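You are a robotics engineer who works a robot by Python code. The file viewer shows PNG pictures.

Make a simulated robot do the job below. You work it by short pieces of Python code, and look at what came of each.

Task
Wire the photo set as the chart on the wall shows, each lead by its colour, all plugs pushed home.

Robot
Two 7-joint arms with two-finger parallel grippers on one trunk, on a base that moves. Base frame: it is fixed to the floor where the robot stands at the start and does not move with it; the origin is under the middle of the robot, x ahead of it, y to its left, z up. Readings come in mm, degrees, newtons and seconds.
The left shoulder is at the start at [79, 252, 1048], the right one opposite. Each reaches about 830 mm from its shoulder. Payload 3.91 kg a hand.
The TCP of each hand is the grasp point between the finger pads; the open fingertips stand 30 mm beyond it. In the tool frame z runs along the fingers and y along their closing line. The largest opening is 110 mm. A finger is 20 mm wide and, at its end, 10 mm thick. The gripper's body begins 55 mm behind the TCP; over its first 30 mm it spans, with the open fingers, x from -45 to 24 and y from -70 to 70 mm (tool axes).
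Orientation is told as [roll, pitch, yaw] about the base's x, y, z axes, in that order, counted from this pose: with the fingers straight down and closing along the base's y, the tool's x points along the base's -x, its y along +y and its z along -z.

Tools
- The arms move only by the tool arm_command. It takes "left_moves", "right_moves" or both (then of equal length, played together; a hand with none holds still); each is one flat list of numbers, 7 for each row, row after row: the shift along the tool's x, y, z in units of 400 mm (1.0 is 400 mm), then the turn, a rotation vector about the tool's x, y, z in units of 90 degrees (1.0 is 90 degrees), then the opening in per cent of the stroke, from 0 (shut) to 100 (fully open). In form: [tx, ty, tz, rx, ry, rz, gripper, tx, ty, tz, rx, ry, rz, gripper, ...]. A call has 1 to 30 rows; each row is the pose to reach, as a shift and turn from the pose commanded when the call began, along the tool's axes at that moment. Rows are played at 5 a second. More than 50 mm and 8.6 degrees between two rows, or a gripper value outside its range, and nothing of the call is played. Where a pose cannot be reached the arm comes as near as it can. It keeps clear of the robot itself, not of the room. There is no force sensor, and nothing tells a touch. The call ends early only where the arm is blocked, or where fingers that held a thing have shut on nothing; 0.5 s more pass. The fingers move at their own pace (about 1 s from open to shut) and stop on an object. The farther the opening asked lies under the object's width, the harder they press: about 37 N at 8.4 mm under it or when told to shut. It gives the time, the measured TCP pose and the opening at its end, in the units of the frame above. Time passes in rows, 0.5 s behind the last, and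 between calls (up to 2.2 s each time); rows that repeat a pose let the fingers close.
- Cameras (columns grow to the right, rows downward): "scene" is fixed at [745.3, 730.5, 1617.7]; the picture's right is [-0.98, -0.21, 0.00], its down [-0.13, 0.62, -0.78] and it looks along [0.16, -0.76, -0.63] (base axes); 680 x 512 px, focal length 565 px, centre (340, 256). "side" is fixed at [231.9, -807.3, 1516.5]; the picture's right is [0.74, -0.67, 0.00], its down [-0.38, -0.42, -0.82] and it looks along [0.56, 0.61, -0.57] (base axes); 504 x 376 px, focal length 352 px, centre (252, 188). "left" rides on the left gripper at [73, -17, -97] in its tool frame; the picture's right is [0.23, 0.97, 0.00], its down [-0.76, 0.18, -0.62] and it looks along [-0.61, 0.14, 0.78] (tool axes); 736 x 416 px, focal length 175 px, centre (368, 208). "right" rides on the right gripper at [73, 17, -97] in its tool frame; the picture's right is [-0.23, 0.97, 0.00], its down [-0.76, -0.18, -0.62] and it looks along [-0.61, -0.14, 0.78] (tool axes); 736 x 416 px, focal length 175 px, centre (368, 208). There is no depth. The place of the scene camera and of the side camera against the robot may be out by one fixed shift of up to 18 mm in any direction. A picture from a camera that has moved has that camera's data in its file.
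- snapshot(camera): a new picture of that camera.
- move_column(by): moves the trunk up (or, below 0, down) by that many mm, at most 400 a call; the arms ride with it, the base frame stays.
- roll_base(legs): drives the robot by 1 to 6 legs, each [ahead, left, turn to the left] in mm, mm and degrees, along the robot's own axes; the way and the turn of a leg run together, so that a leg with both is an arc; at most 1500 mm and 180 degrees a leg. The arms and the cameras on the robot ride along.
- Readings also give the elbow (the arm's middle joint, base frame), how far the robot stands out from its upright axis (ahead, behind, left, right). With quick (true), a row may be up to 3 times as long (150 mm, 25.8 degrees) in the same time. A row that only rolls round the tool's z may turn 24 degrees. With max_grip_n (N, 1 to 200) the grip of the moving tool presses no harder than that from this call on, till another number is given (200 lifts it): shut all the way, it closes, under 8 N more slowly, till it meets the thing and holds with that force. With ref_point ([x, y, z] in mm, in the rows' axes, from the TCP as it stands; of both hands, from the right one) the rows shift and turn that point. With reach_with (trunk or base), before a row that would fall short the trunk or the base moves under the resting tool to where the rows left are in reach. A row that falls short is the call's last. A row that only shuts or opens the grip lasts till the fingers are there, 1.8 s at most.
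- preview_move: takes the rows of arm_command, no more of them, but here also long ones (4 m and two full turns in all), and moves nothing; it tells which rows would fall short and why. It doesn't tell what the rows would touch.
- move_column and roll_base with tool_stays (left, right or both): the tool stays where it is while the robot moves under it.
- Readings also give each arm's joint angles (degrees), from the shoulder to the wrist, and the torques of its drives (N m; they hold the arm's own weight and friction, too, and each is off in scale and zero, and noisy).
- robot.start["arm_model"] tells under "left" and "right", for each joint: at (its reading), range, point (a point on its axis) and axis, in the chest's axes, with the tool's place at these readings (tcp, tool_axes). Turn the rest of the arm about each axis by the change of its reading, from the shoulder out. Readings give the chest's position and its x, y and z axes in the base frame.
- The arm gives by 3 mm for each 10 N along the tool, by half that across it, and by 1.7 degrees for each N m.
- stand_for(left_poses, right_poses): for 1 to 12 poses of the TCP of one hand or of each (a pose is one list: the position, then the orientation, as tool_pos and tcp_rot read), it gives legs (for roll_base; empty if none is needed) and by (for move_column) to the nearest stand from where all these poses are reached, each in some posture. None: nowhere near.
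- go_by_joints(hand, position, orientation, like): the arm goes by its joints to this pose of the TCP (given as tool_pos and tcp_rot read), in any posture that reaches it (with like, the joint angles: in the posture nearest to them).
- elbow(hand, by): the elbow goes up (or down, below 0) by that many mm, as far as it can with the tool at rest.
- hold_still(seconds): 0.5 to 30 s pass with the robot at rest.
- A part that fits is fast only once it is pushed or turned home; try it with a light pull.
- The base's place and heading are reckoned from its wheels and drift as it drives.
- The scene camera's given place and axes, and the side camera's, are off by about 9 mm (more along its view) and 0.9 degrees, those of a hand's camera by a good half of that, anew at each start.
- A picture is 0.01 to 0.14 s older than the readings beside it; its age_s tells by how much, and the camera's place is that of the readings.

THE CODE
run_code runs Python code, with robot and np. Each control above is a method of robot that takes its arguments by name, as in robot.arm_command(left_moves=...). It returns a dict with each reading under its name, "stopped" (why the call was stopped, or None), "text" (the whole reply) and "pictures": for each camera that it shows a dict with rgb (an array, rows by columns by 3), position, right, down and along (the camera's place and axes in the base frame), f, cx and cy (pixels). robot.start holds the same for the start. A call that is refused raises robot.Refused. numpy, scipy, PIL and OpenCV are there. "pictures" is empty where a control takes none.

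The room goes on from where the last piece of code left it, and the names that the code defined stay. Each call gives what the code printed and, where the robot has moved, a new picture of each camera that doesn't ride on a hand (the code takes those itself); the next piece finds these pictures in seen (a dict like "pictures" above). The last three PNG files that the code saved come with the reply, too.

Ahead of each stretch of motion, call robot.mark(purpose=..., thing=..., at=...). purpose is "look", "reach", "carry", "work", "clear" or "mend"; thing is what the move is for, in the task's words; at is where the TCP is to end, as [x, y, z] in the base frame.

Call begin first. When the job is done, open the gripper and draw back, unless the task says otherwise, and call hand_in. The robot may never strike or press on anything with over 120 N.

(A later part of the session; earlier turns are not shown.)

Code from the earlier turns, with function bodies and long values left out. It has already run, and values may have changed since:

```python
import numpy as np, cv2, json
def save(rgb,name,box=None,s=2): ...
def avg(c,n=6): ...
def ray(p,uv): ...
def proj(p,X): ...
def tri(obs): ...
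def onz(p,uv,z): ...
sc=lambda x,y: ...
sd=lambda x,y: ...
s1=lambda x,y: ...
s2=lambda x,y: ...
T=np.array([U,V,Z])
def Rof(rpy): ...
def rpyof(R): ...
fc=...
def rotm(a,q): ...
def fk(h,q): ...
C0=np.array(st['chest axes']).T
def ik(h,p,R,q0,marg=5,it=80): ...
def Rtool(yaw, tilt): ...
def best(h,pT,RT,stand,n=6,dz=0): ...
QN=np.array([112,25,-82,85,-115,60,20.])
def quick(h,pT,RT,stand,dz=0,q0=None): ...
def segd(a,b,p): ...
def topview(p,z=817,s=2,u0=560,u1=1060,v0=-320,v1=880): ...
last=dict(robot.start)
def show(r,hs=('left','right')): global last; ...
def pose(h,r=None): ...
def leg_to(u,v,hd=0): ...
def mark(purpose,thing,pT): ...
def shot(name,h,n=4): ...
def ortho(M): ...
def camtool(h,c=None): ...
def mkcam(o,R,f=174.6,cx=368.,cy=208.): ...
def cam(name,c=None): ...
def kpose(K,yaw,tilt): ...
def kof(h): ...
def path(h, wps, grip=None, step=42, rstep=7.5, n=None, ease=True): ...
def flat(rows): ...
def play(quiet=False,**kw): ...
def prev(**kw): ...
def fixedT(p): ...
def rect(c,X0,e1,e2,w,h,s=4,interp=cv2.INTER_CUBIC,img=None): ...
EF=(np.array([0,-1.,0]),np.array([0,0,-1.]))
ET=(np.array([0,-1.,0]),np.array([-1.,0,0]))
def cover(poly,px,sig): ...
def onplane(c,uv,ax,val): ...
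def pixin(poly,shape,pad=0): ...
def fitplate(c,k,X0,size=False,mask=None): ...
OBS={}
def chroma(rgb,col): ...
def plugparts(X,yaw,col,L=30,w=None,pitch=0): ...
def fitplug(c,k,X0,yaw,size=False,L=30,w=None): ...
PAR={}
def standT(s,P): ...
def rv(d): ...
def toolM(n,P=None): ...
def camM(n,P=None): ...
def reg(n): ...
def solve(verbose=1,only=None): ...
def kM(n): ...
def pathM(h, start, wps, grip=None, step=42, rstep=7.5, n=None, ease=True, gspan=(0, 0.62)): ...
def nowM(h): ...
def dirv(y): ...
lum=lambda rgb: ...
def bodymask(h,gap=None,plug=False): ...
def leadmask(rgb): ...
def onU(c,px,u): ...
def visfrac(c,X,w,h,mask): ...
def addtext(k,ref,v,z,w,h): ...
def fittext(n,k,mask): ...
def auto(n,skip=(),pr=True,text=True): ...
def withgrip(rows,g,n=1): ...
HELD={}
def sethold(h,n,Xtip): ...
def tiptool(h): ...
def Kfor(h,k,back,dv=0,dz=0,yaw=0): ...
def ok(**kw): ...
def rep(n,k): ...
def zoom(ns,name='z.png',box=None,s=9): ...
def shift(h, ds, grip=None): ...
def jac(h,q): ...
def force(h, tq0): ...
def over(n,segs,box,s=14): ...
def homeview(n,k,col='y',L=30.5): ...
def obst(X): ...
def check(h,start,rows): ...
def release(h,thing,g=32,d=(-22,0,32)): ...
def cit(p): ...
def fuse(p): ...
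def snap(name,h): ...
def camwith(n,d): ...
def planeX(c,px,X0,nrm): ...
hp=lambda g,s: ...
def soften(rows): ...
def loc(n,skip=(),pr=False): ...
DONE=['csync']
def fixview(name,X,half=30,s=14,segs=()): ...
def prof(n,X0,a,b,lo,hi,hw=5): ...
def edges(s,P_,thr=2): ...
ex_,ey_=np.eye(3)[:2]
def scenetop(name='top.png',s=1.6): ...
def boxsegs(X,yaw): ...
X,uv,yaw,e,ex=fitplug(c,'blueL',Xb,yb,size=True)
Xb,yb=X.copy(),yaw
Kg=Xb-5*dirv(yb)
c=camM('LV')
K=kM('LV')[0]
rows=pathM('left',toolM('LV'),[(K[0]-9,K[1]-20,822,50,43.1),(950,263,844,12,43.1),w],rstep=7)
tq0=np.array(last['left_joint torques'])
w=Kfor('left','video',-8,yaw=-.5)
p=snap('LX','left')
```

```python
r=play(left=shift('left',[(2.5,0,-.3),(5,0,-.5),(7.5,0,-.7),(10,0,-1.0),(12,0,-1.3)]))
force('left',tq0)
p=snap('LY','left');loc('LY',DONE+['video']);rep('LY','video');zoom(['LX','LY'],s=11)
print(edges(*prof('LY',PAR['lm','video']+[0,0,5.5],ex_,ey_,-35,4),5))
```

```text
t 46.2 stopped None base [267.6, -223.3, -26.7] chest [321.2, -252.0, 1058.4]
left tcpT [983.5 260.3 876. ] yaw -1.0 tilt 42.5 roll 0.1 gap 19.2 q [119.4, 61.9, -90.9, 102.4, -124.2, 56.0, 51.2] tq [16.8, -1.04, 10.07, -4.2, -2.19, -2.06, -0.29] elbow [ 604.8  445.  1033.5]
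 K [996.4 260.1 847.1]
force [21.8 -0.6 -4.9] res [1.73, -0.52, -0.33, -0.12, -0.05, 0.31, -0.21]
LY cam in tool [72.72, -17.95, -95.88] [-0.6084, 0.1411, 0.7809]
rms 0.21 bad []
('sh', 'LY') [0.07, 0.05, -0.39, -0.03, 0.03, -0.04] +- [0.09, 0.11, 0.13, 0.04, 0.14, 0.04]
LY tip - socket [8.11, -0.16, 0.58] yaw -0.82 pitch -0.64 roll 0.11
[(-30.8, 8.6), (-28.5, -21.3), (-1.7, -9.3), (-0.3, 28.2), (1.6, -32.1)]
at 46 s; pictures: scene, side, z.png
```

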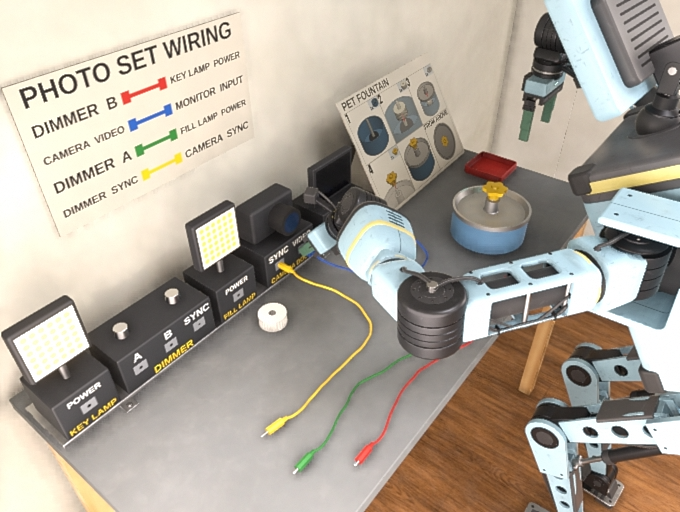

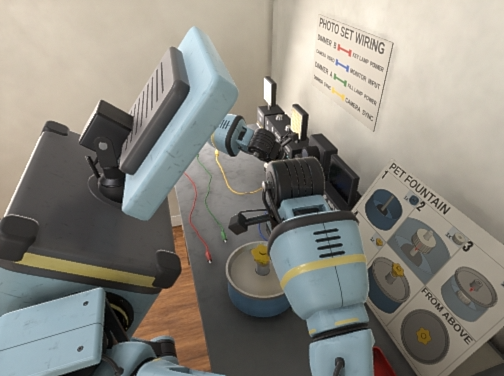

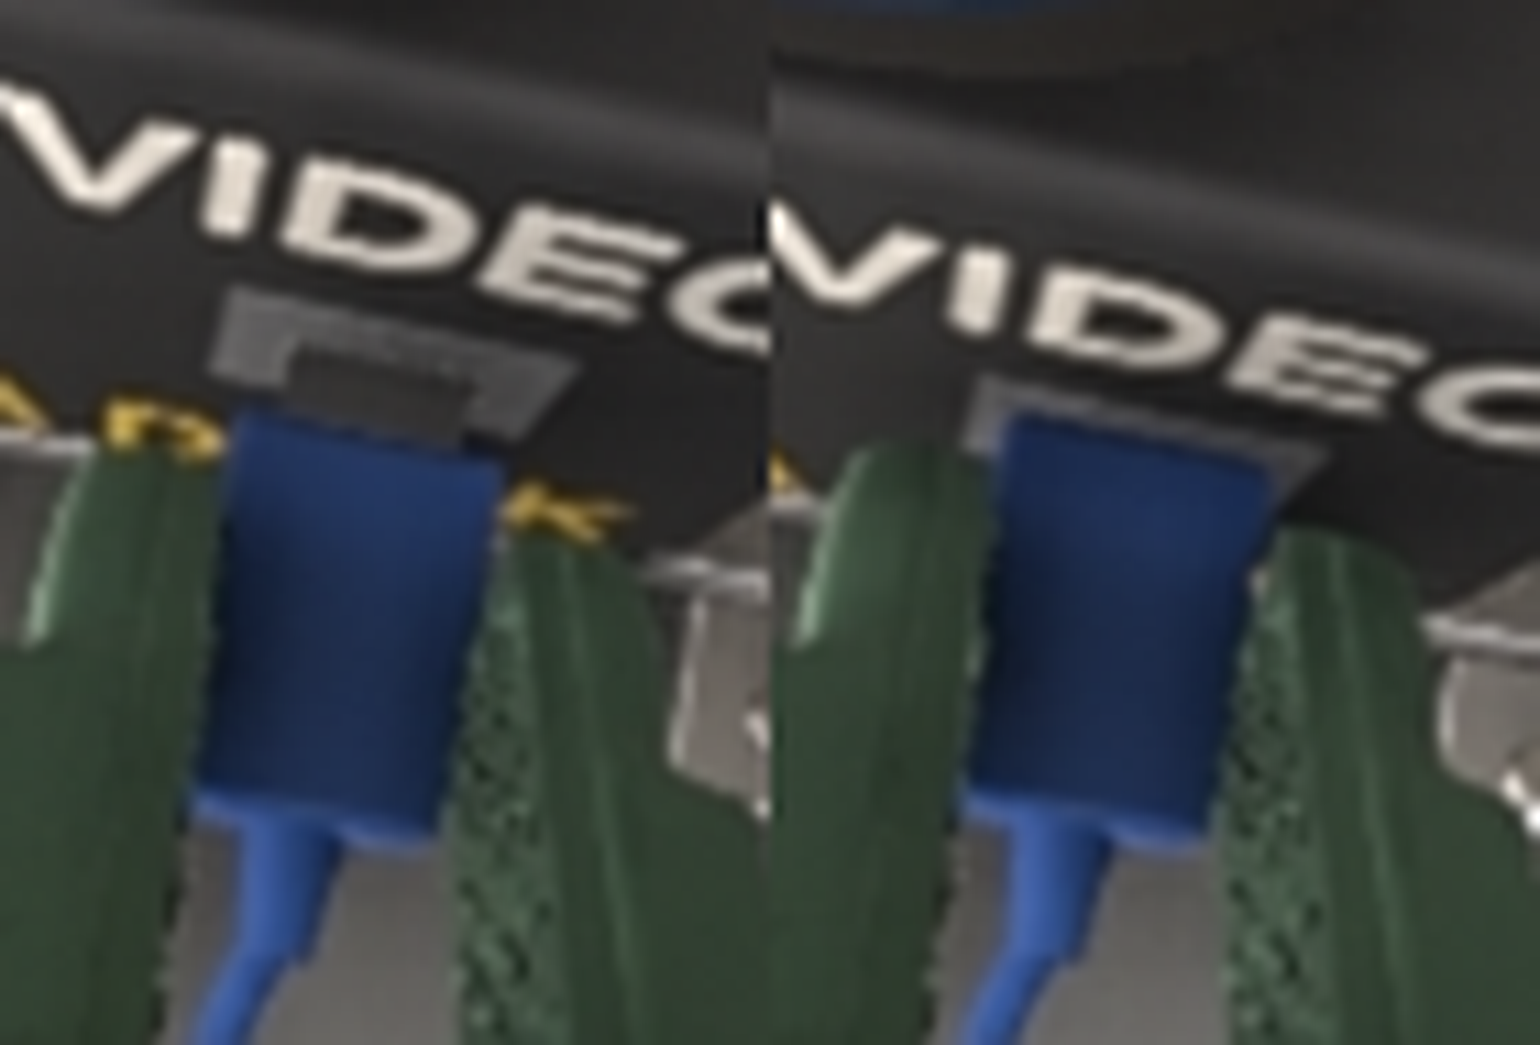

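```python
r=play(left=shift('left',[(-5,0,1),(-9,0,1.8),(-11.7,0,2.3)]))
force('left',tq0)
p=snap('LZ','left');loc('LZ',DONE+['video']);rep('LZ','video')
scenetop()
def cont(h,stand,seq,q0=None):
    q=QN.copy() if q0 is None else q0;out=[]
    for a,b in zip(seq,seq[1:]):
        mm=99
        for s in np.linspace(0,1,7):
            w=np.array(a)*(1-s)+np.array(b)*s;p,R=kpose(w[:3],w[3],w[4]);m,q,el=quick(h,p,R,stand,0,q);mm=min(mm,m)
        out.append(round(mm))
    return out,q.round(),el.round()
for stand in[(300,150,0),(300,280,0),(240,200,0),(300,200,25),(280,280,30)]:
  for tl in(43,33):
    print(stand,tl,[cont('left',stand,[(995,sv,845,0,tl),(u,v,802,y,tl)])[0] for sv,u,v,y in[(552,777,607,87),(682,697,626,90),(782,631,558,90),(452,696,117,-90),(617,638,50,-90)]])
```

```text
t 47.1 stopped None base [268.0, -223.4, -26.7] chest [324.3, -254.4, 1058.6]
left tcpT [982.9 260.3 875.5] yaw -0.9 tilt 43.3 roll -0.1 gap 19.2 q [118.9, 62.7, -90.5, 103.9, -126.0, 55.9, 52.5] tq [13.67, 1.23, 8.91, 0.92, 0.13, -0.04, -0.14] elbow [ 602.3  444.7 1035. ]
 K [996.2 260.1 846.8]
force [-4.6 -1.1  1.2] res [0.27, -0.51, 0.14, -0.1, -0.06, 0.34, -0.06]
LZ cam in tool [72.86, -18.07, -96.05] [-0.6062, 0.1429, 0.7824]
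rms 0.25 bad []
('sh', 'LZ') [0.17, -0.05, -0.51, -0.05, 0.02, -0.05] +- [0.09, 0.11, 0.13, 0.04, 0.14, 0.04]
LZ tip - socket [8.03, -0.18, 0.66] yaw -0.79 pitch 0.17 roll -0.02
(300, 150, 0) 43 [[6], [5], [-1], [19], [12]]
(300, 150, 0) 33 [[9], [6], [-1], [22], [15]]
(300, 280, 0) 43 [[6], [-1], [-1], [28], [20]]
(300, 280, 0) 33 [[7], [6], [-1], [29], [16]]
(240, 200, 0) 43 [[7], [5], [-1], [35], [26]]
(240, 200, 0) 33 [[11], [6], [-1], [39], [30]]
(300, 200, 25) 43 [[12], [8], [-1], [18], [10]]
(300, 200, 25) 33 [[17], [-1], [-1], [13], [-1]]
(280, 280, 30) 43 [[10], [-1], [-1], [-1], [-1]]
(280, 280, 30) 33 [[-1], [-1], [-1], [-1], [-1]]
at 47 s; pictures: scene, side, top.png
```

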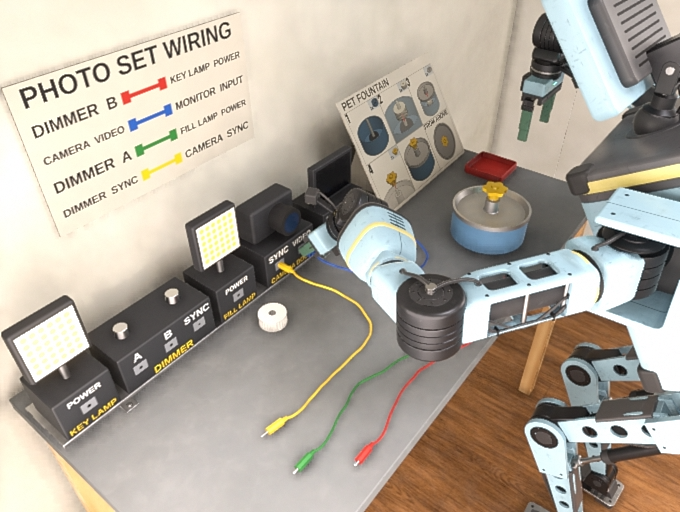

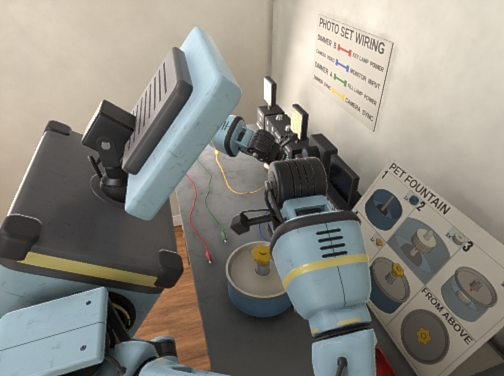

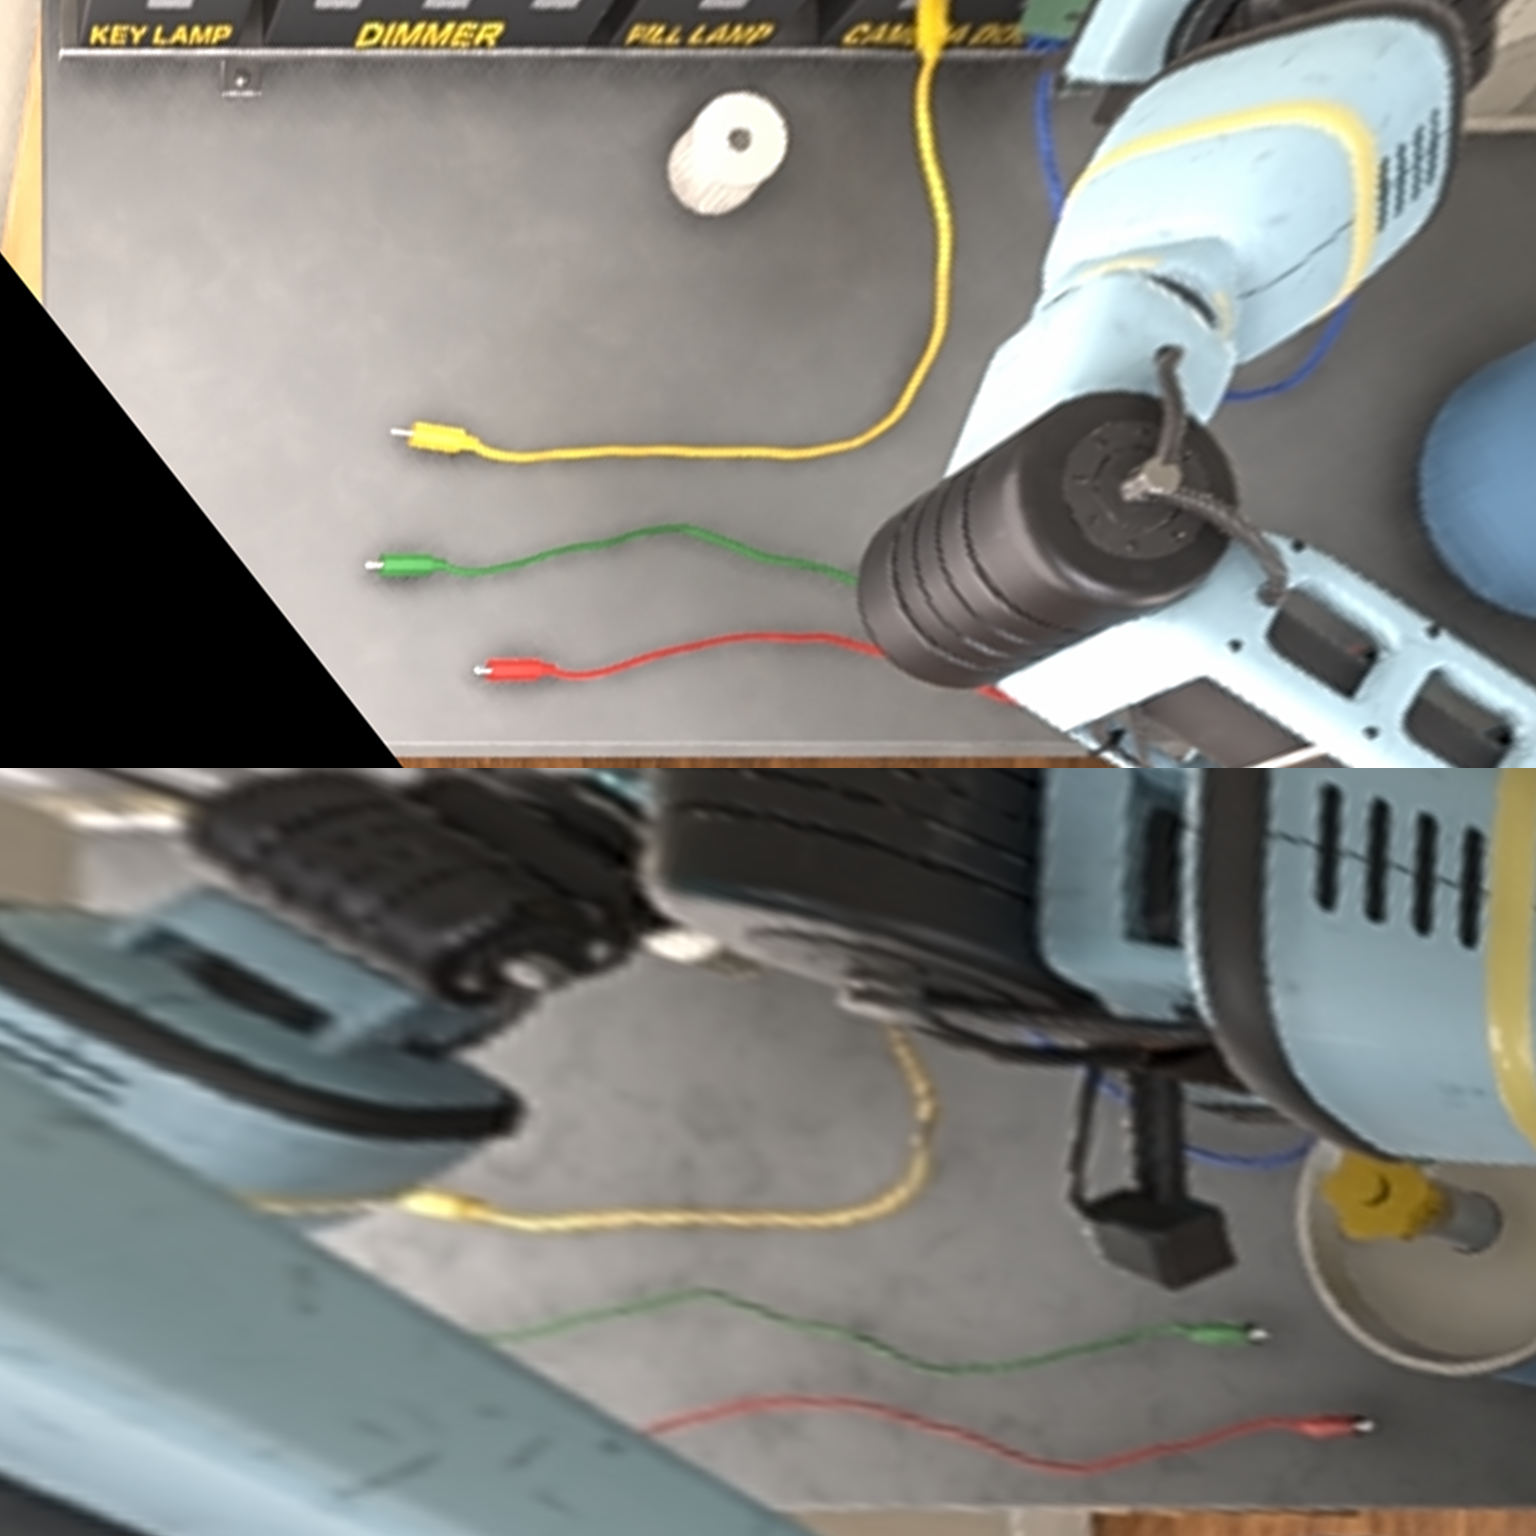

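```python
DONE.append('video')
c=camM('L0')
for uv in[(760,490),(1000,320),(1268,113),(1420,2)]: print('L0 wall',onz(c,np.array(uv)/2,0))
for uv in[(795,378),(436,104),(708,456),(1268,98)]: print('L0 legs',onz(c,np.array(uv)/2,0))
c=camM('R0')
for uv in[(990,392),(1314,2)]: print('R0 wall',onz(c,np.array(uv)/2,0))
c=camM('D0')
for uv in[(5/3,778/3),(300/3,716/3),(535/3,675/3)]: print('D0 wall',onz(c,np.array(uv),0))
for stand in[(240,780,0),(250,740,0),(240,700,10),(240,650,15),(260,600,20)]:
    print(stand,[cont('right',stand,[(u,v,802,y,43),(1000,sv,845,0,43)])[0] for sv,u,v,y in[(552,777,607,87),(682,697,626,90),(782,631,558,90)]])
```

```text
L0 wall [1167.6 1139.     0. ]
L0 wall [  18.  1172.7    0. ]
L0 wall [-630.4 1148.6    0. ]
L0 wall [-858.7 1153.6    0. ]
L0 legs [607.7 812.6   0. ]
L0 legs [ 610.1 -390.3    0. ]
L0 legs [1142.4  806.4    0. ]
L0 legs [-635.1 1112.6    0. ]
R0 wall [ 895.8 1159.6    0. ]
R0 wall [-135.9 1149.8    0. ]
D0 wall [-411.6 1128.2    0. ]
D0 wall [ 119.4 1156.6    0. ]
D0 wall [ 598.1 1154.6    0. ]
(240, 780, 0) [[35], [27], [17]]
(250, 740, 0) [[32], [25], [13]]
(240, 700, 10) [[29], [18], [6]]
(240, 650, 15) [[27], [15], [-1]]
(260, 600, 20) [[22], [9], [-1]]
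at 47 s; pictures: none, as the robot has not moved
```

```python
def spheres(h,q,stand):
    cp=np.array([stand[0]+62.6,stand[1],1058.5]);t,R,ps,_=fk(h,q)
    X=[t+R@[0,0,10],t+R@[0,0,-75],t+R@[75,0,-100],t+R@[0,0,-135],ps[5],.7*ps[5]+.3*ps[3],.4*ps[5]+.6*ps[3],ps[3],(ps[3]+ps[1])/2]
    return cp+np.array(X)@C0.T,np.array([35,65,28,45,62,68,60,68,55]),cp+C0@t,C0@R
stand=(245,735,0);RS=[]
for sv,u,v,y in[(552,777,607,87),(682,697,626,90),(782,631,558,90)]:
    q=QN.copy()
    for s in np.linspace(0,1,6):
        w=np.array((u,v,850,y,43))*(1-s)+np.array((1000,sv,885,0,43))*s;p,R=kpose(w[:3],w[3],w[4]);m,q,el=quick('right',p,R,stand,0,q);RS.append(spheres('right',q,stand))
    print(m,q.round())
RS0=spheres('right',last['right_joint angles'],stand)
for q in[(125,0,-45,85,-110,65,20),(125,2,-35,80,-130,65,20),(120,2,-30,80,-130,60,30),(120,0,-20,75,-140,60,30),(118,0,-25,70,-130,55,35)]:
    X,rad,p,R=spheres('left',q,stand)
    cl=lambda S:(np.linalg.norm(X[:,None]-S[0],axis=2)-rad[:,None]-S[1]).min()
    print(q,'tcp',p,'z',R[:,2],'x',R[:,0],'elbow',X[7],'wall',round(1145-(X[:,1]+rad).max()),'right',round(min(map(cl,RS))),round(cl(RS0)))
```

```text
36.31568992615196 [ 119.   29.  -83.   77. -128.   66.   54.]
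34.20388930280895 [ 122.   11.  -86.   66. -129.   69.   61.]
16.2102223278156 [ 123.   -7.  -88.   47. -128.   67.   61.]
(125, 0, -45, 85, -110, 65, 20) tcp [ 773.4  583.9 1237.2] z [ 0.4 -0.9 -0.3] x [ 0.2 -0.2  0.9] elbow [ 656.2  965.8 1079.9] wall 111 right 87 -1
(125, 2, -35, 80, -130, 65, 20) tcp [ 865.8  675.9 1307.5] z [ 0.7 -0.7 -0.1] x [ 0.1 -0.   1. ] elbow [ 656.5  981.4 1083.3] wall 96 right 128 115
(120, 2, -30, 80, -130, 60, 30) tcp [ 885.8  695.5 1303.5] z [ 0.7 -0.7 -0. ] x [0.3 0.2 0.9] elbow [ 658.4  983.6 1055.6] wall 93 right 112 140
(120, 0, -20, 75, -140, 60, 30) tcp [ 928.3  758.4 1334.9] z [ 0.8 -0.6  0.1] x [0.2 0.4 0.9] elbow [ 658.2  976.7 1057.9] wall 100 right 121 206
(118, 0, -25, 70, -130, 55, 35) tcp [ 945.1  719.8 1284.7] z [ 0.7 -0.7 -0. ] x [0.4 0.4 0.8] elbow [ 658.2  974.3 1045.2] wall 103 right 84 191
at 47 s; pictures: none, as the robot has not moved
```

```python
def release(h,thing,g=32,d=(-22,0,32),more=()):
    p,R=nowM(h);mark('clear',thing,p+(more[-1] if more else d))
    return play(**{h:shift(h,[(0,0,0,g),(d[0]*.35,0,d[2]*.35,g),(*d,g)]+[(*m,g) for m in more])})
release('left','blue lead plug in CAMERA VIDEO',g=34,more=[(-45,-8,66),(-62,-25,100),(-70,-38,120)])
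qp=np.array([122,3,-33,85,-130,62,25.])
def basepose(h,q):
    t,R,_,_=fk(h,q);C=np.array(last['chest axes']).T;return np.array(last['chest position'])+C@t,ortho(C@R)
q0=np.array(last['left_joint angles']);stand=(339,-83,0);RS0=spheres('right',last['right_joint angles'],stand);good=True
for s in np.linspace(0,1,8):
    X,rad,p,R=spheres('left',q0*(1-s)+qp*s,stand);d=min((v-rad).min() for v in obst(X).values())
    print(p,round(d),round((np.linalg.norm(X[:,None]-RS0[0],axis=2)-rad[:,None]-RS0[1]).min()));good&=d>40
if good:
    p,R=basepose('left',qp);mark('clear','left arm, tucked in to pass the wall',T@p)
    r=robot.go_by_joints(hand='left',position=flat(p),orientation=flat(rpyof(R)),like=flat(qp));show(r);print(r['stands out'])
```

```text
t 49.1 stopped None base [267.7, -223.3, -26.7] chest [323.6, -253.8, 1058.5]
left tcpT [910.3 223.9 995.5] yaw -0.8 tilt 43.3 roll -0.1 gap 37.6 q [132.2, 66.2, -84.7, 119.8, -115.4, 74.6, 56.3] tq [12.12, -0.87, 7.79, -1.84, -0.41, -0.46, -0.18] elbow [ 585.8  458.3 1078.7]
 K [923.6 223.8 966.8]
[906.6 232.4 996.1] 71 346
[ 940.3  172.4 1049.7] 63 312
[ 960.4  109.2 1103.1] 69 269
[ 968.5   47.5 1154.9] 105 230
[ 967.5   -9.1 1203.5] 160 187
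[ 961.   -58.5 1247.4] 188 153
[ 952.5 -100.5 1284.8] 204 128
[ 944.8 -136.8 1314.2] 175 112
t 51.5 stopped None base [267.7, -223.3, -26.7] chest [322.9, -253.0, 1060.4]
left tcpT [ 944.2 -145.3 1313.1] yaw -50.4 tilt 88.2 roll 8.7 gap 37.6 q [147.3, 21.3, -75.8, 85.0, -110.1, 32.9, 46.9] tq [16.87, 1.44, 7.82, -2.41, -0.32, -0.8, -0.12] elbow [ 715.7  256.1 1186.9]
right tcpT [ 741.2 -246.6 1038. ] yaw 179.4 tilt 0.0 roll -0.1 gap 109.8 q [128.4, 36.3, -61.7, 117.7, -70.1, 115.2, -93.0] tq [22.7, -0.22, 9.81, -1.08, -0.05, -0.06, 0.2] elbow [ 692.9 -516.1 1087.1]
[648.0, 314.0, 419.0, 502.0]
at 51 s; pictures: scene, side
```

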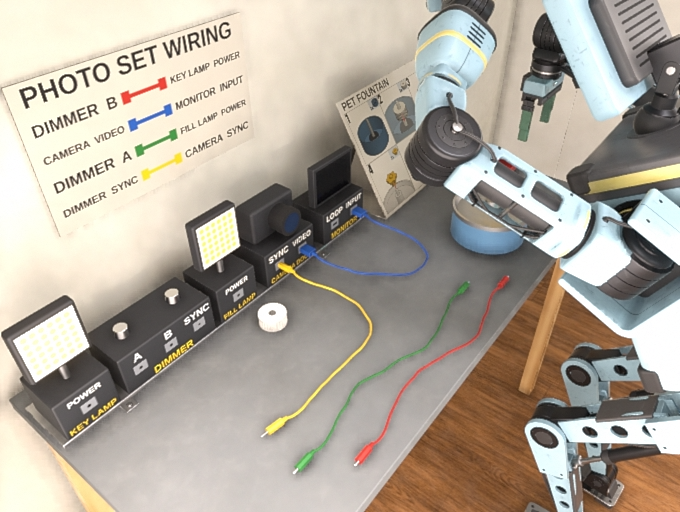

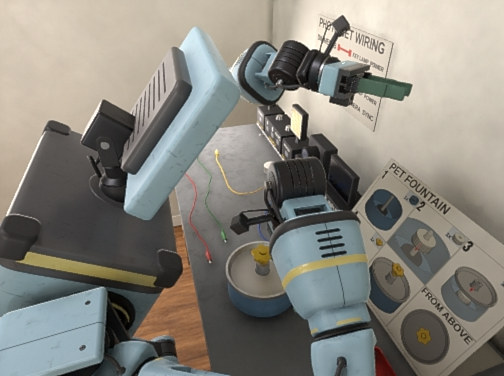

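```python
r=robot.elbow(hand='left',by=-125);show(r,('left',));print(r['stands out'],r['text'][:200])
```

```text
t 53.2 stopped None base [267.7, -223.3, -26.7] chest [322.8, -253.3, 1060.1]
left tcpT [ 944.2 -145.8 1312.9] yaw -50.3 tilt 88.1 roll 8.7 gap 37.6 q [120.9, 1.3, -30.4, 84.9, -131.2, 63.8, 22.9] tq [19.15, 1.15, 5.08, 1.39, -0.22, -1.04, -0.09] elbow [ 755.9  152.  1060.5]
[648.0, 314.0, 317.0, 503.0] time: 53.2
left_tool_pos: [783.8, -546.3, 1312.9]
left_tcp_rot: [77.6, 81.1, -178.9]
left_finger_gap: 37.6
left_joint angles: [120.9, 1.3, -30.4, 84.9, -131.2, 63.8, 22.9]
left_joint torques: [19.15,
at 53 s; pictures: scene, side
```

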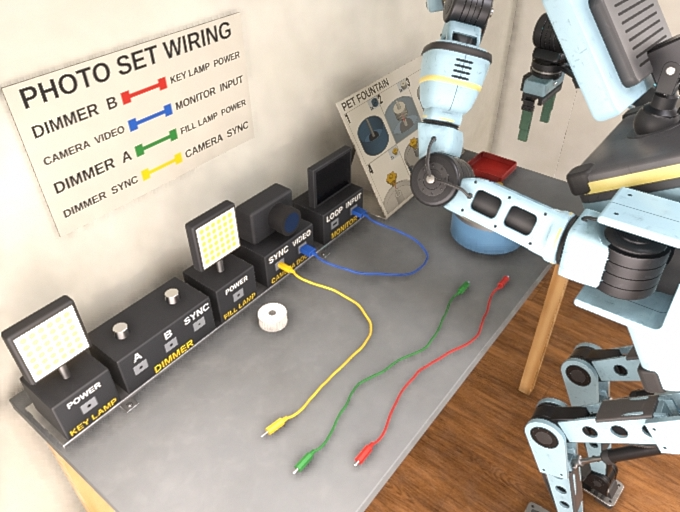

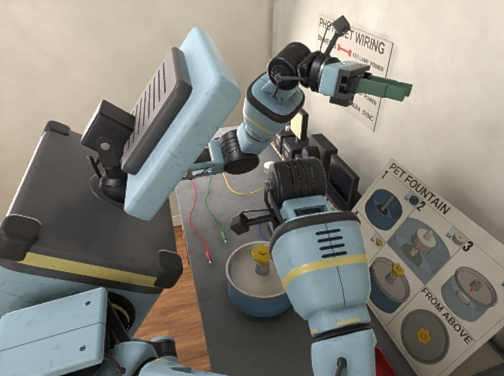

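```python
c=camM('S0');c['rgb']=avg('scene')['rgb']
Xy,uv,yy,e,ex=fitplug(c,'yelL',np.array([777,607,807.]),87);print(Xy,yy)
mark('reach','yellow lead, left plug',kpose((Xy[0],Xy[1]-5,802),yy,43)[0])
r=robot.roll_base(legs=[leg_to(248,735)]);show(r);print(T@np.r_[r['robot x, y, heading'][:2],0],r['stands out'])
STAND=2
p=snap('RB','right');save(p['rgb'],'right.png')
save(rect(camM('RB'),(810,450,807),*ET,860,480,1.8),'top.png',s=1)
```

```text
[776.3 606.2 807. ] 80.77078449063569
t 60.9 stopped None base [559.8, 562.3, -27.1] chest [617.2, 534.5, 1059.2]
left tcpT [ 862.8  688.4 1314.1] yaw -50.4 tilt 88.1 roll 8.6 gap 37.6 q [120.9, 1.4, -30.6, 85.0, -131.2, 63.7, 23.2] tq [18.2, 0.29, 5.08, 1.73, -0.22, -0.96, -0.14] elbow [ 672.7  988.6 1060.8]
right tcpT [ 656.9  588.2 1038.4] yaw 179.0 tilt 0.0 roll 0.0 gap 109.8 q [128.4, 36.3, -61.7, 117.7, -70.1, 115.2, -93.0] tq [22.64, -0.38, 9.86, -1.1, -0.05, -0.06, 0.19] elbow [ 609.7  319.5 1085.6]
[255.3 751.2   0. ] [648.0, 314.0, 317.0, 503.0]
RB cam in tool [72.94, 18.51, -97.2] [-0.6076, -0.1408, 0.7817]
at 61 s; pictures: scene, side, right.png, top.png
```

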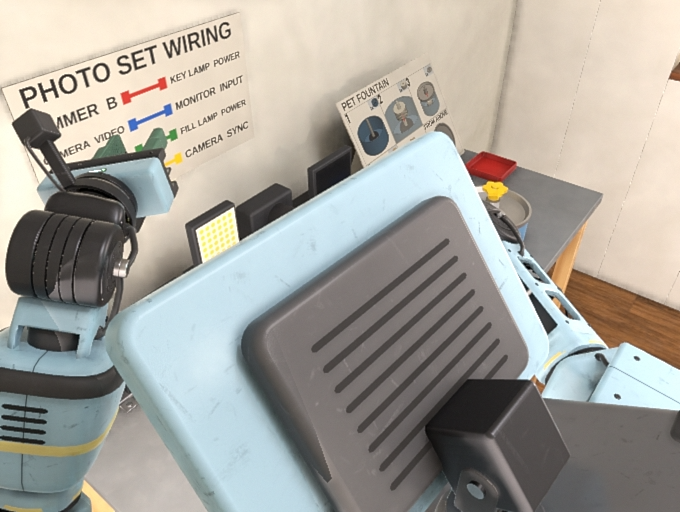

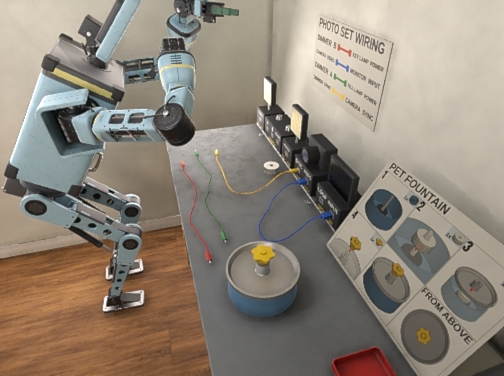

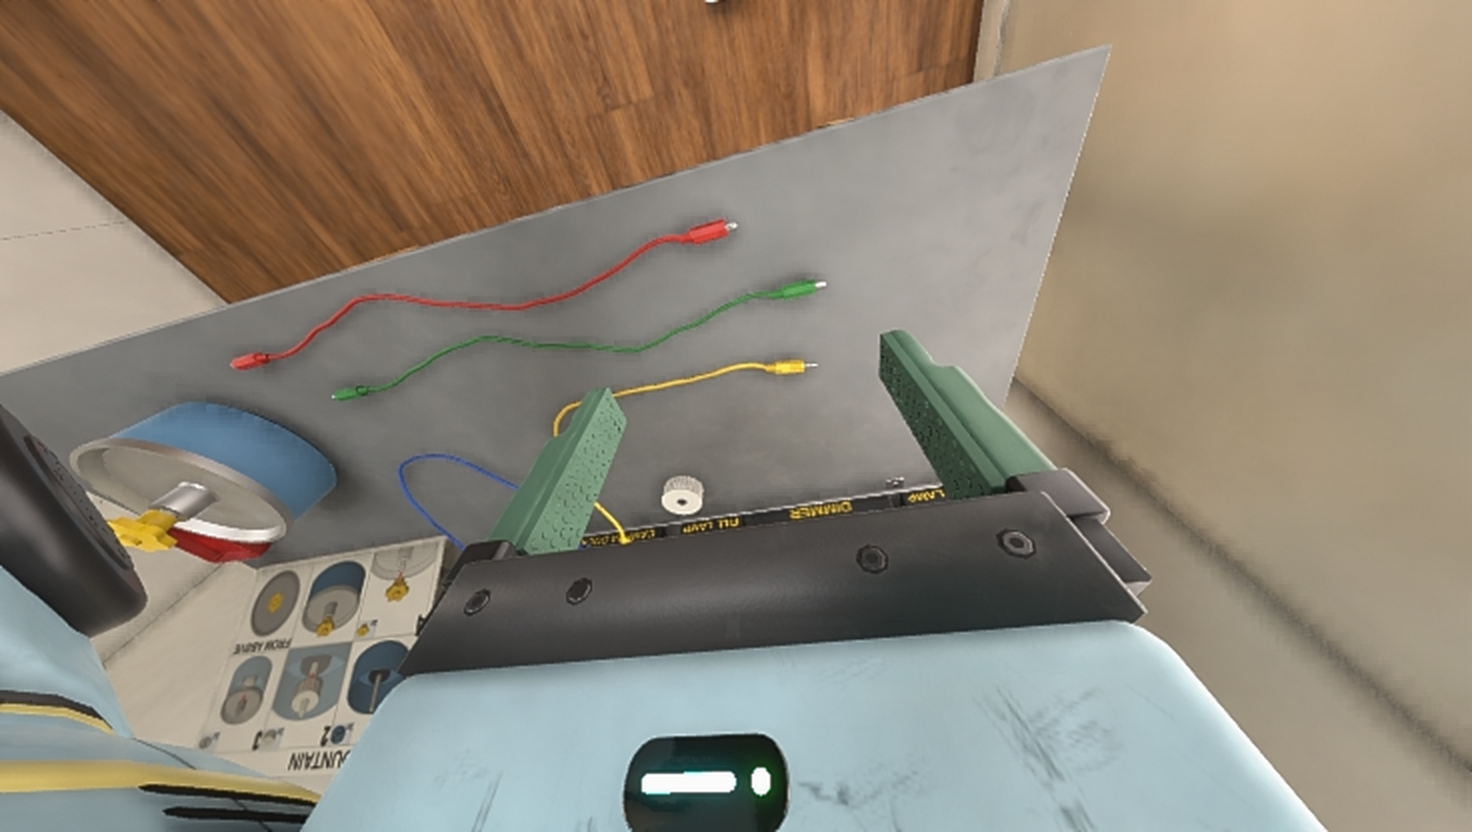

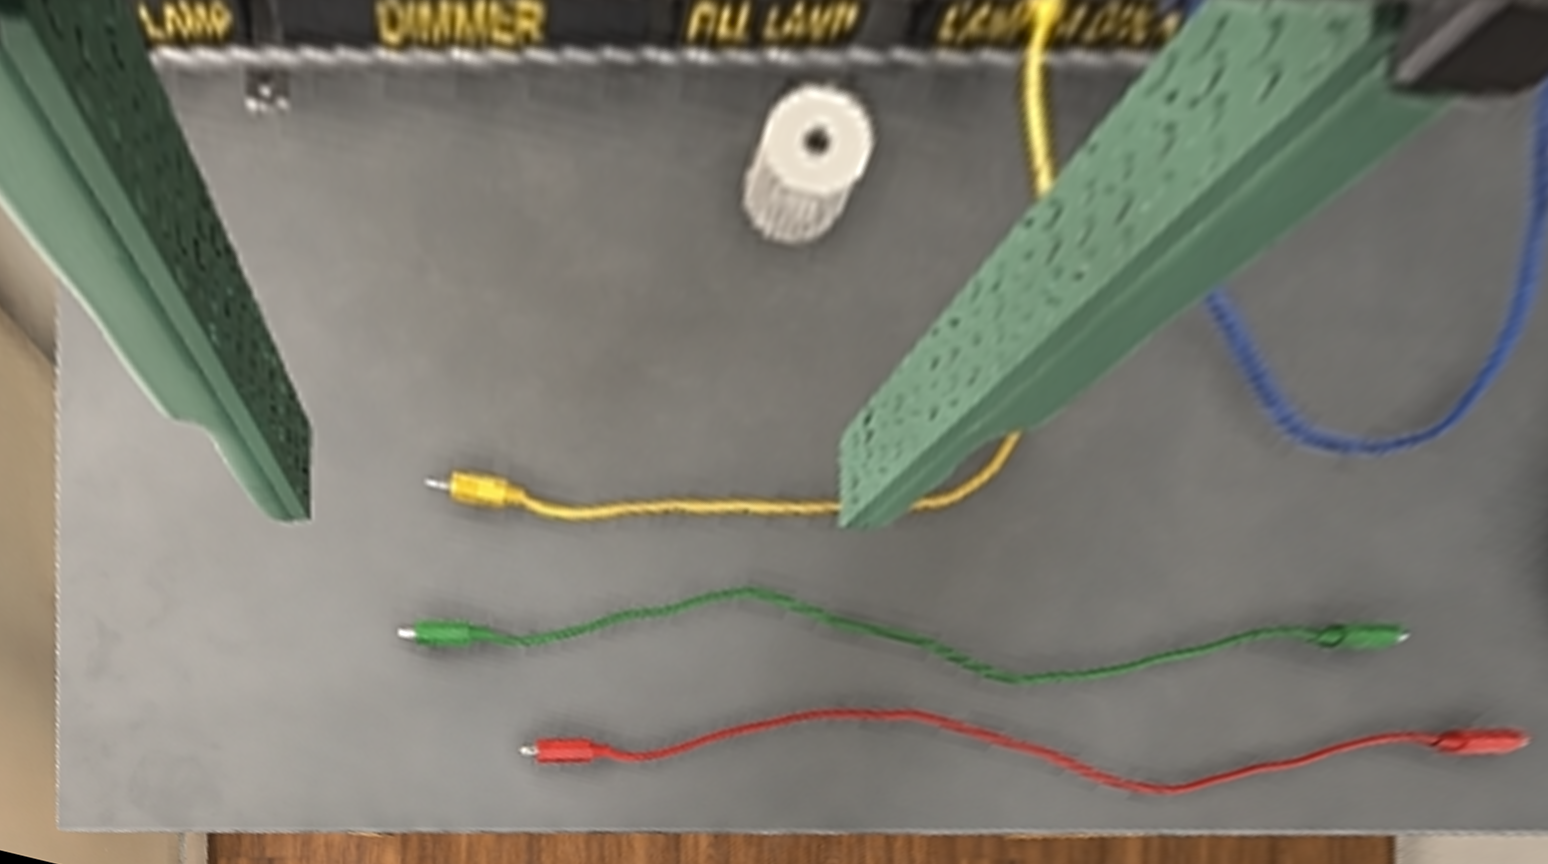

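```python
def addplugs(n,ks,sg=.3):
    c=camM(n)
    for k,y in ks.items():
        X,uv,yaw,e,ex=fitplug(c,k,PAR['lm',k],y,size=True);print(n,k,X,round(yaw,1),round(e,1),ex);OBS[n,k]=(uv,sg*max(1,np.linalg.norm(uv-[368,208])/150));YAW[k]=yaw
YAW={}
PAR['st',2]=PAR['st',2]+[-1,-8,0]
PAR['lm','yelL2']=Xy.copy()
addplugs('RB',{'redL':90,'greenL':90,'yelL2':82,'redR':-90,'greenR':-90})
OBS['RB','filter']=(np.array([683/2,502/2]),.4);OBS['RB','cflower']=(np.array([276/2,603/2]),.7)
OBS['RB','screw2']=(np.array([895/2,484/2]),.7);OBS['S0','screw2']=(np.array(s1(778,868)),.7)
OBS['LU','filter']=(np.array([618/2,88/2]),.4);OBS['LV','filter']=(np.array([598/2,87/2]),.4);OBS['LW','filter']=(np.array([311/2,397/2]),.4);OBS['LF','filter']=(np.array([492/2,413/2]),.4)
for n in('LQ','LR','LS','LY'):
    for k in [k for k in OBS if k[0]==n]: OBS.pop(k)
solve(1);print(PAR['lm','yelL2'],PAR['lm','filter'],PAR['lm','screw2'])
Kg=PAR['lm','yelL2']-5*dirv(YAW['yelL2']);Kp=Kg-30*dirv(YAW['yelL2'])
rows=pathM('right',toolM('RB'),[(Kp[0],Kp[1],842,YAW['yelL2'],43)],grip=32);check('right',toolM('RB'),rows)
if ok(right=rows):
    r=play(right=soften(rows));print(r['left_joint angles'],r['stands out'])
    p=snap('RC','right');save(p['rgb'],'right.png');save(p['rgb'],'rc.png',box=(300,135,440,265),s=8)
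    save(rect(camM('RC'),(1017.1,600,855),*EF,500,110,3),'face.png',s=1)
```

```text
RB redL [632.  558.6 806.9] 90.3 6.5 [ 1.1 29.  11.6]
RB greenL [697.2 625.7 807. ] 88.8 2.9 [ 1.1 29.  11.2]
RB yelL2 [777.  605.7 807. ] 80.6 5.6 [ 1.1 28.8 11.1]
RB redR [637.   50.4 807. ] -90.7 7.3 [ 1.3 29.2 11. ]
RB greenR [695.5 116.  807.3] -90.6 2.9 [ 1.2 28.  10.1]
rms 0.39 bad [(('fg', 0), [-1.7, 2.9, -0.7])]
('cal', 'left') [0.61, 1.61, 2.05, 0.39, 0.11, -0.31] +- [0.4, 0.16, 0.6, 0.06, 0.07, 0.06]
('cal', 'right') [5.83, -1.37, 4.73, 0.22, -0.12, -0.45] +- [0.51, 0.39, 0.61, 0.11, 0.15, 0.12]
('g', 0) [1016.84, 849.84, 1016.91, 807.21] +- [0.31, 0.73, 0.31, 0.74]
('fg', 0) [-0.52, 0.86, -0.2] +- [0.11, 0.21, 0.27]
('st', 2) [-0.21, -7.48, 0.33] +- [1.82, 1.57, 0.22]
('sh', 'RB') [-0.0, -0.01, -0.07, -0.0, 0.02, 0.0] +- [0.8, 0.8, 0.7, 0.11, 0.13, 0.15]
[776.5 606.  807.2] [949.8 429.8 823.8] [1006.1  726.8  801.4]
rows 16 joint margin 8 {'f_table': 41}
every row is in reach
t 64.6 stopped None base [559.9, 562.4, -27.1] chest [616.6, 534.5, 1060.1]
right tcpT [769.6 567.  871.9] yaw 80.1 tilt 42.8 roll 0.0 gap 35.4 q [111.8, 58.2, -82.4, 108.5, -70.6, 54.5, -39.6] tq [23.22, 0.48, 12.07, 1.27, 0.2, -0.35, 0.22] elbow [ 524.   231.5 1016.5]
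 K [771.9 579.9 843.1]
[120.7, 1.4, -30.6, 85.1, -131.2, 63.6, 23.2] [648.0, 314.0, 318.0, 590.0]
RC cam in tool [73.25, 17.43, -96.13] [-0.6061, -0.1417, 0.7827]
at 65 s; pictures: scene, side, right.png, rc.png, face.png
```

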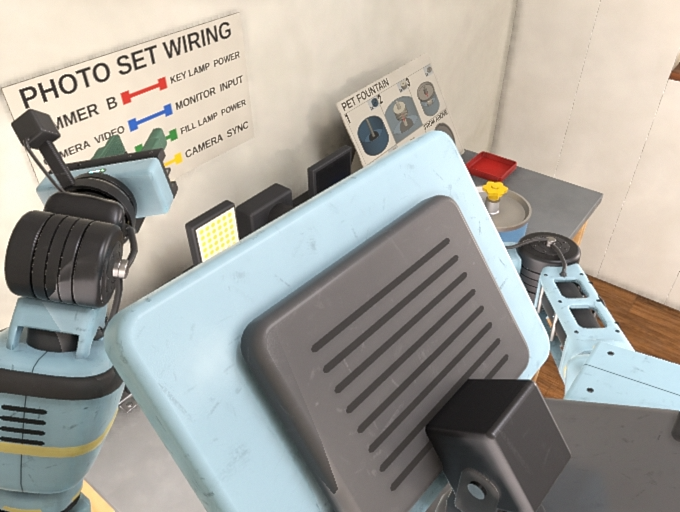

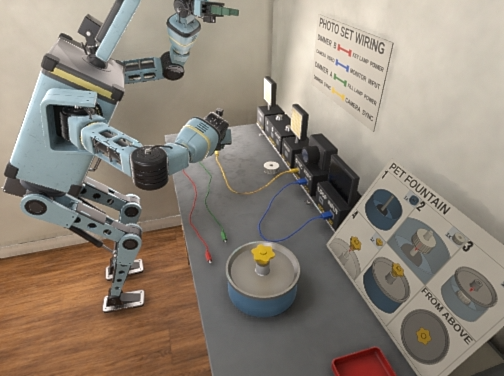

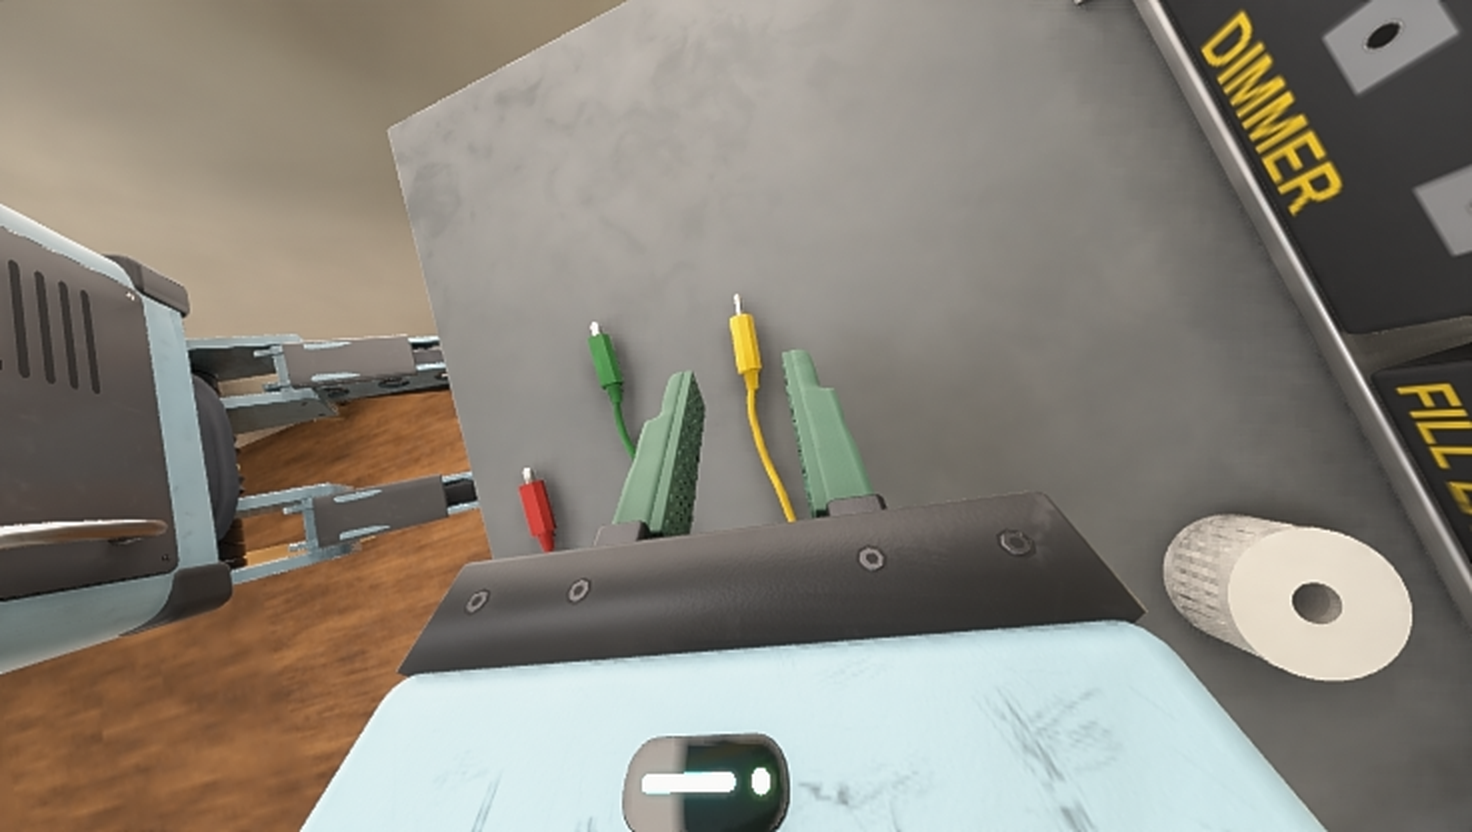

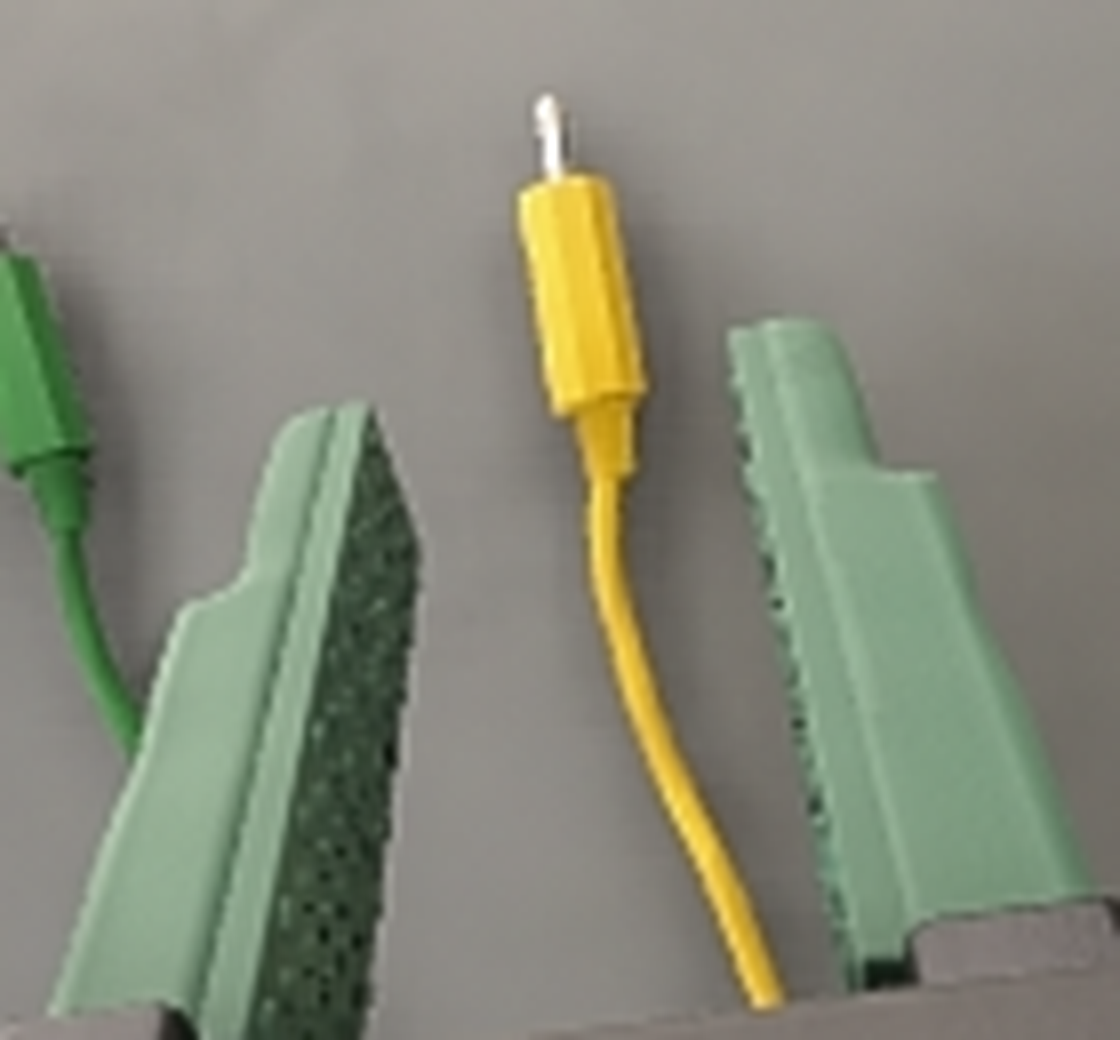

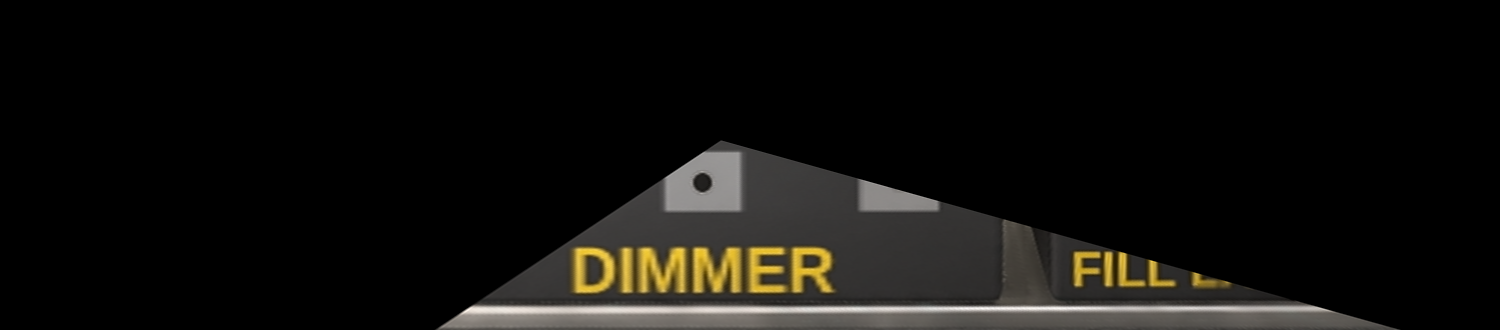

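```python
fc['right']+=[((300+368/8,135+402/8),(10,-17.7,30)),((300+423/8,135+540/8),(-10,-17.7,30)),((300+728/8,135+330/8),(10,17.7,30))]
auto('RC',skip=DONE);c=camM('RC')
for k in('B','dsync'):
    X,uv,e,ex=fitplate(c,k,PAR['lm',k]);print(k,X-PAR['lm',k],e);OBS['RC',k]=(uv,.4)
addplugs('RC',{'redL':90,'greenL':90,'yelL2':81},.25)
OBS['RC','filter']=(np.array([1317/2,603/2]),.5);OBS['RC','tcL']=(np.array([388/2,129/2]),.5);OBS['RB','tcL']=(np.array([1111/2,44/2]),.5)
solve(1)
addtext('tDIM','RC',638,821.5,48,18);addtext('tMER','RC',593,821.5,48,18)
print(kM('RC'),PAR['lm','yelL2'])
def grab(h,n,X,yaw,z=801.6,tilt=43,g=24):
    Kg=X-5*dirv(yaw);rows=pathM(h,toolM(n),[(Kg[0],Kg[1],z,yaw,tilt)],grip=g,n=4);return play(**{h:withgrip(rows,0)})
c=camM('RC');Xy,uv,yy,e,ex=fitplug(c,'yelL',PAR['lm','yelL2'],81,size=True);print(Xy,yy)
```

```text
RC []
B [ 0.  -1.4 -0.2] 7.856116797055597
dsync [ 0.  -1.8  0. ] 2.786544225293142
RC redL [630.  559.3 807. ] 90.3 9.4 [ 1.3 29.3 11.8]
RC greenL [696.2 626.8 807.2] 89.6 3.7 [ 1.3 27.8 11.2]
RC yelL2 [775.9 606.3 807.2] 80.7 5.5 [ 1.3 28.9 12. ]
rms 0.42 bad [('fingright', [-0.0, -0.8, -0.5, -1.1, 0.1, -1.7, -0.9, -0.2, 0.8, 0.6, -0.7, 3.0, 0.9, 1.1])]
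('cal', 'left') [0.44, 1.61, 2.21, 0.38, 0.12, -0.32] +- [0.35, 0.16, 0.52, 0.06, 0.07, 0.06]
('cal', 'right') [5.15, -1.19, 4.56, 0.28, 0.02, -0.43] +- [0.43, 0.3, 0.55, 0.09, 0.12, 0.11]
('g', 0) [1016.83, 849.64, 1016.9, 807.23] +- [0.31, 0.63, 0.31, 0.65]
('fg', 0) [-0.52, 0.75, -0.26] +- [0.1, 0.16, 0.27]
('st', 2) [1.41, -6.55, 0.45] +- [1.34, 1.0, 0.18]
('sh', 'RC') [0.27, -0.18, -0.59, 0.08, -0.05, 0.16] +- [0.68, 0.64, 0.47, 0.12, 0.12, 0.12]
(array([770.6, 572.6, 842.4]), np.float64(80.7017849465613), np.float64(42.8853229663618)) [776.8 606.5 807.2]
[776.8 606.6 807.2] 81.07498425718222
at 65 s; pictures: none, as the robot has not moved
```

```python
grab('right','RC',Xy,80.8)
p=snap('RD','right');save(p['rgb'],'right.png')
auto('RD',skip=DONE);addplugs('RD',{'greenL':90},.25)
loc('RD',DONE);print(kM('RD'))
save(np.vstack([rect(camM(n),Xy,dirv(80.8),dirv(-9.2),80,30,16) for n in('RC','RD')]),'pl.png',s=1)
```

```text
t 66.2 stopped None base [559.9, 562.4, -27.1] chest [615.8, 533.9, 1058.5]
right tcpT [775.7 598.5 830.2] yaw 80.2 tilt 42.8 roll -0.1 gap 11.7 q [110.1, 53.4, -86.5, 106.6, -74.5, 49.0, -38.2] tq [23.08, 1.12, 12.49, 1.18, 0.25, -0.43, 0.2] elbow [544.1 243.9 999.8]
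 K [777.9 611.4 801.4]
RD cam in tool [72.82, 18.2, -98.87] [-0.6061, -0.1394, 0.7831]
RD []
RD greenL [696.9 627.7 807.2] 89.8 4.6 [ 1.3 28.6 11.5]
rms 0.34 bad []
('st', 2) [1.51, -6.88, 0.45] +- [0.94, 0.63, 0.11]
('sh', 'RD') [0.13, -0.63, -0.27, -0.01, -0.01, 0.02] +- [0.59, 0.55, 0.71, 0.15, 0.15, 0.15]
(array([776.5, 602.3, 801.7]), np.float64(80.64265785557534), np.float64(42.78810016871518))
at 66 s; pictures: scene, side, right.png, pl.png
```

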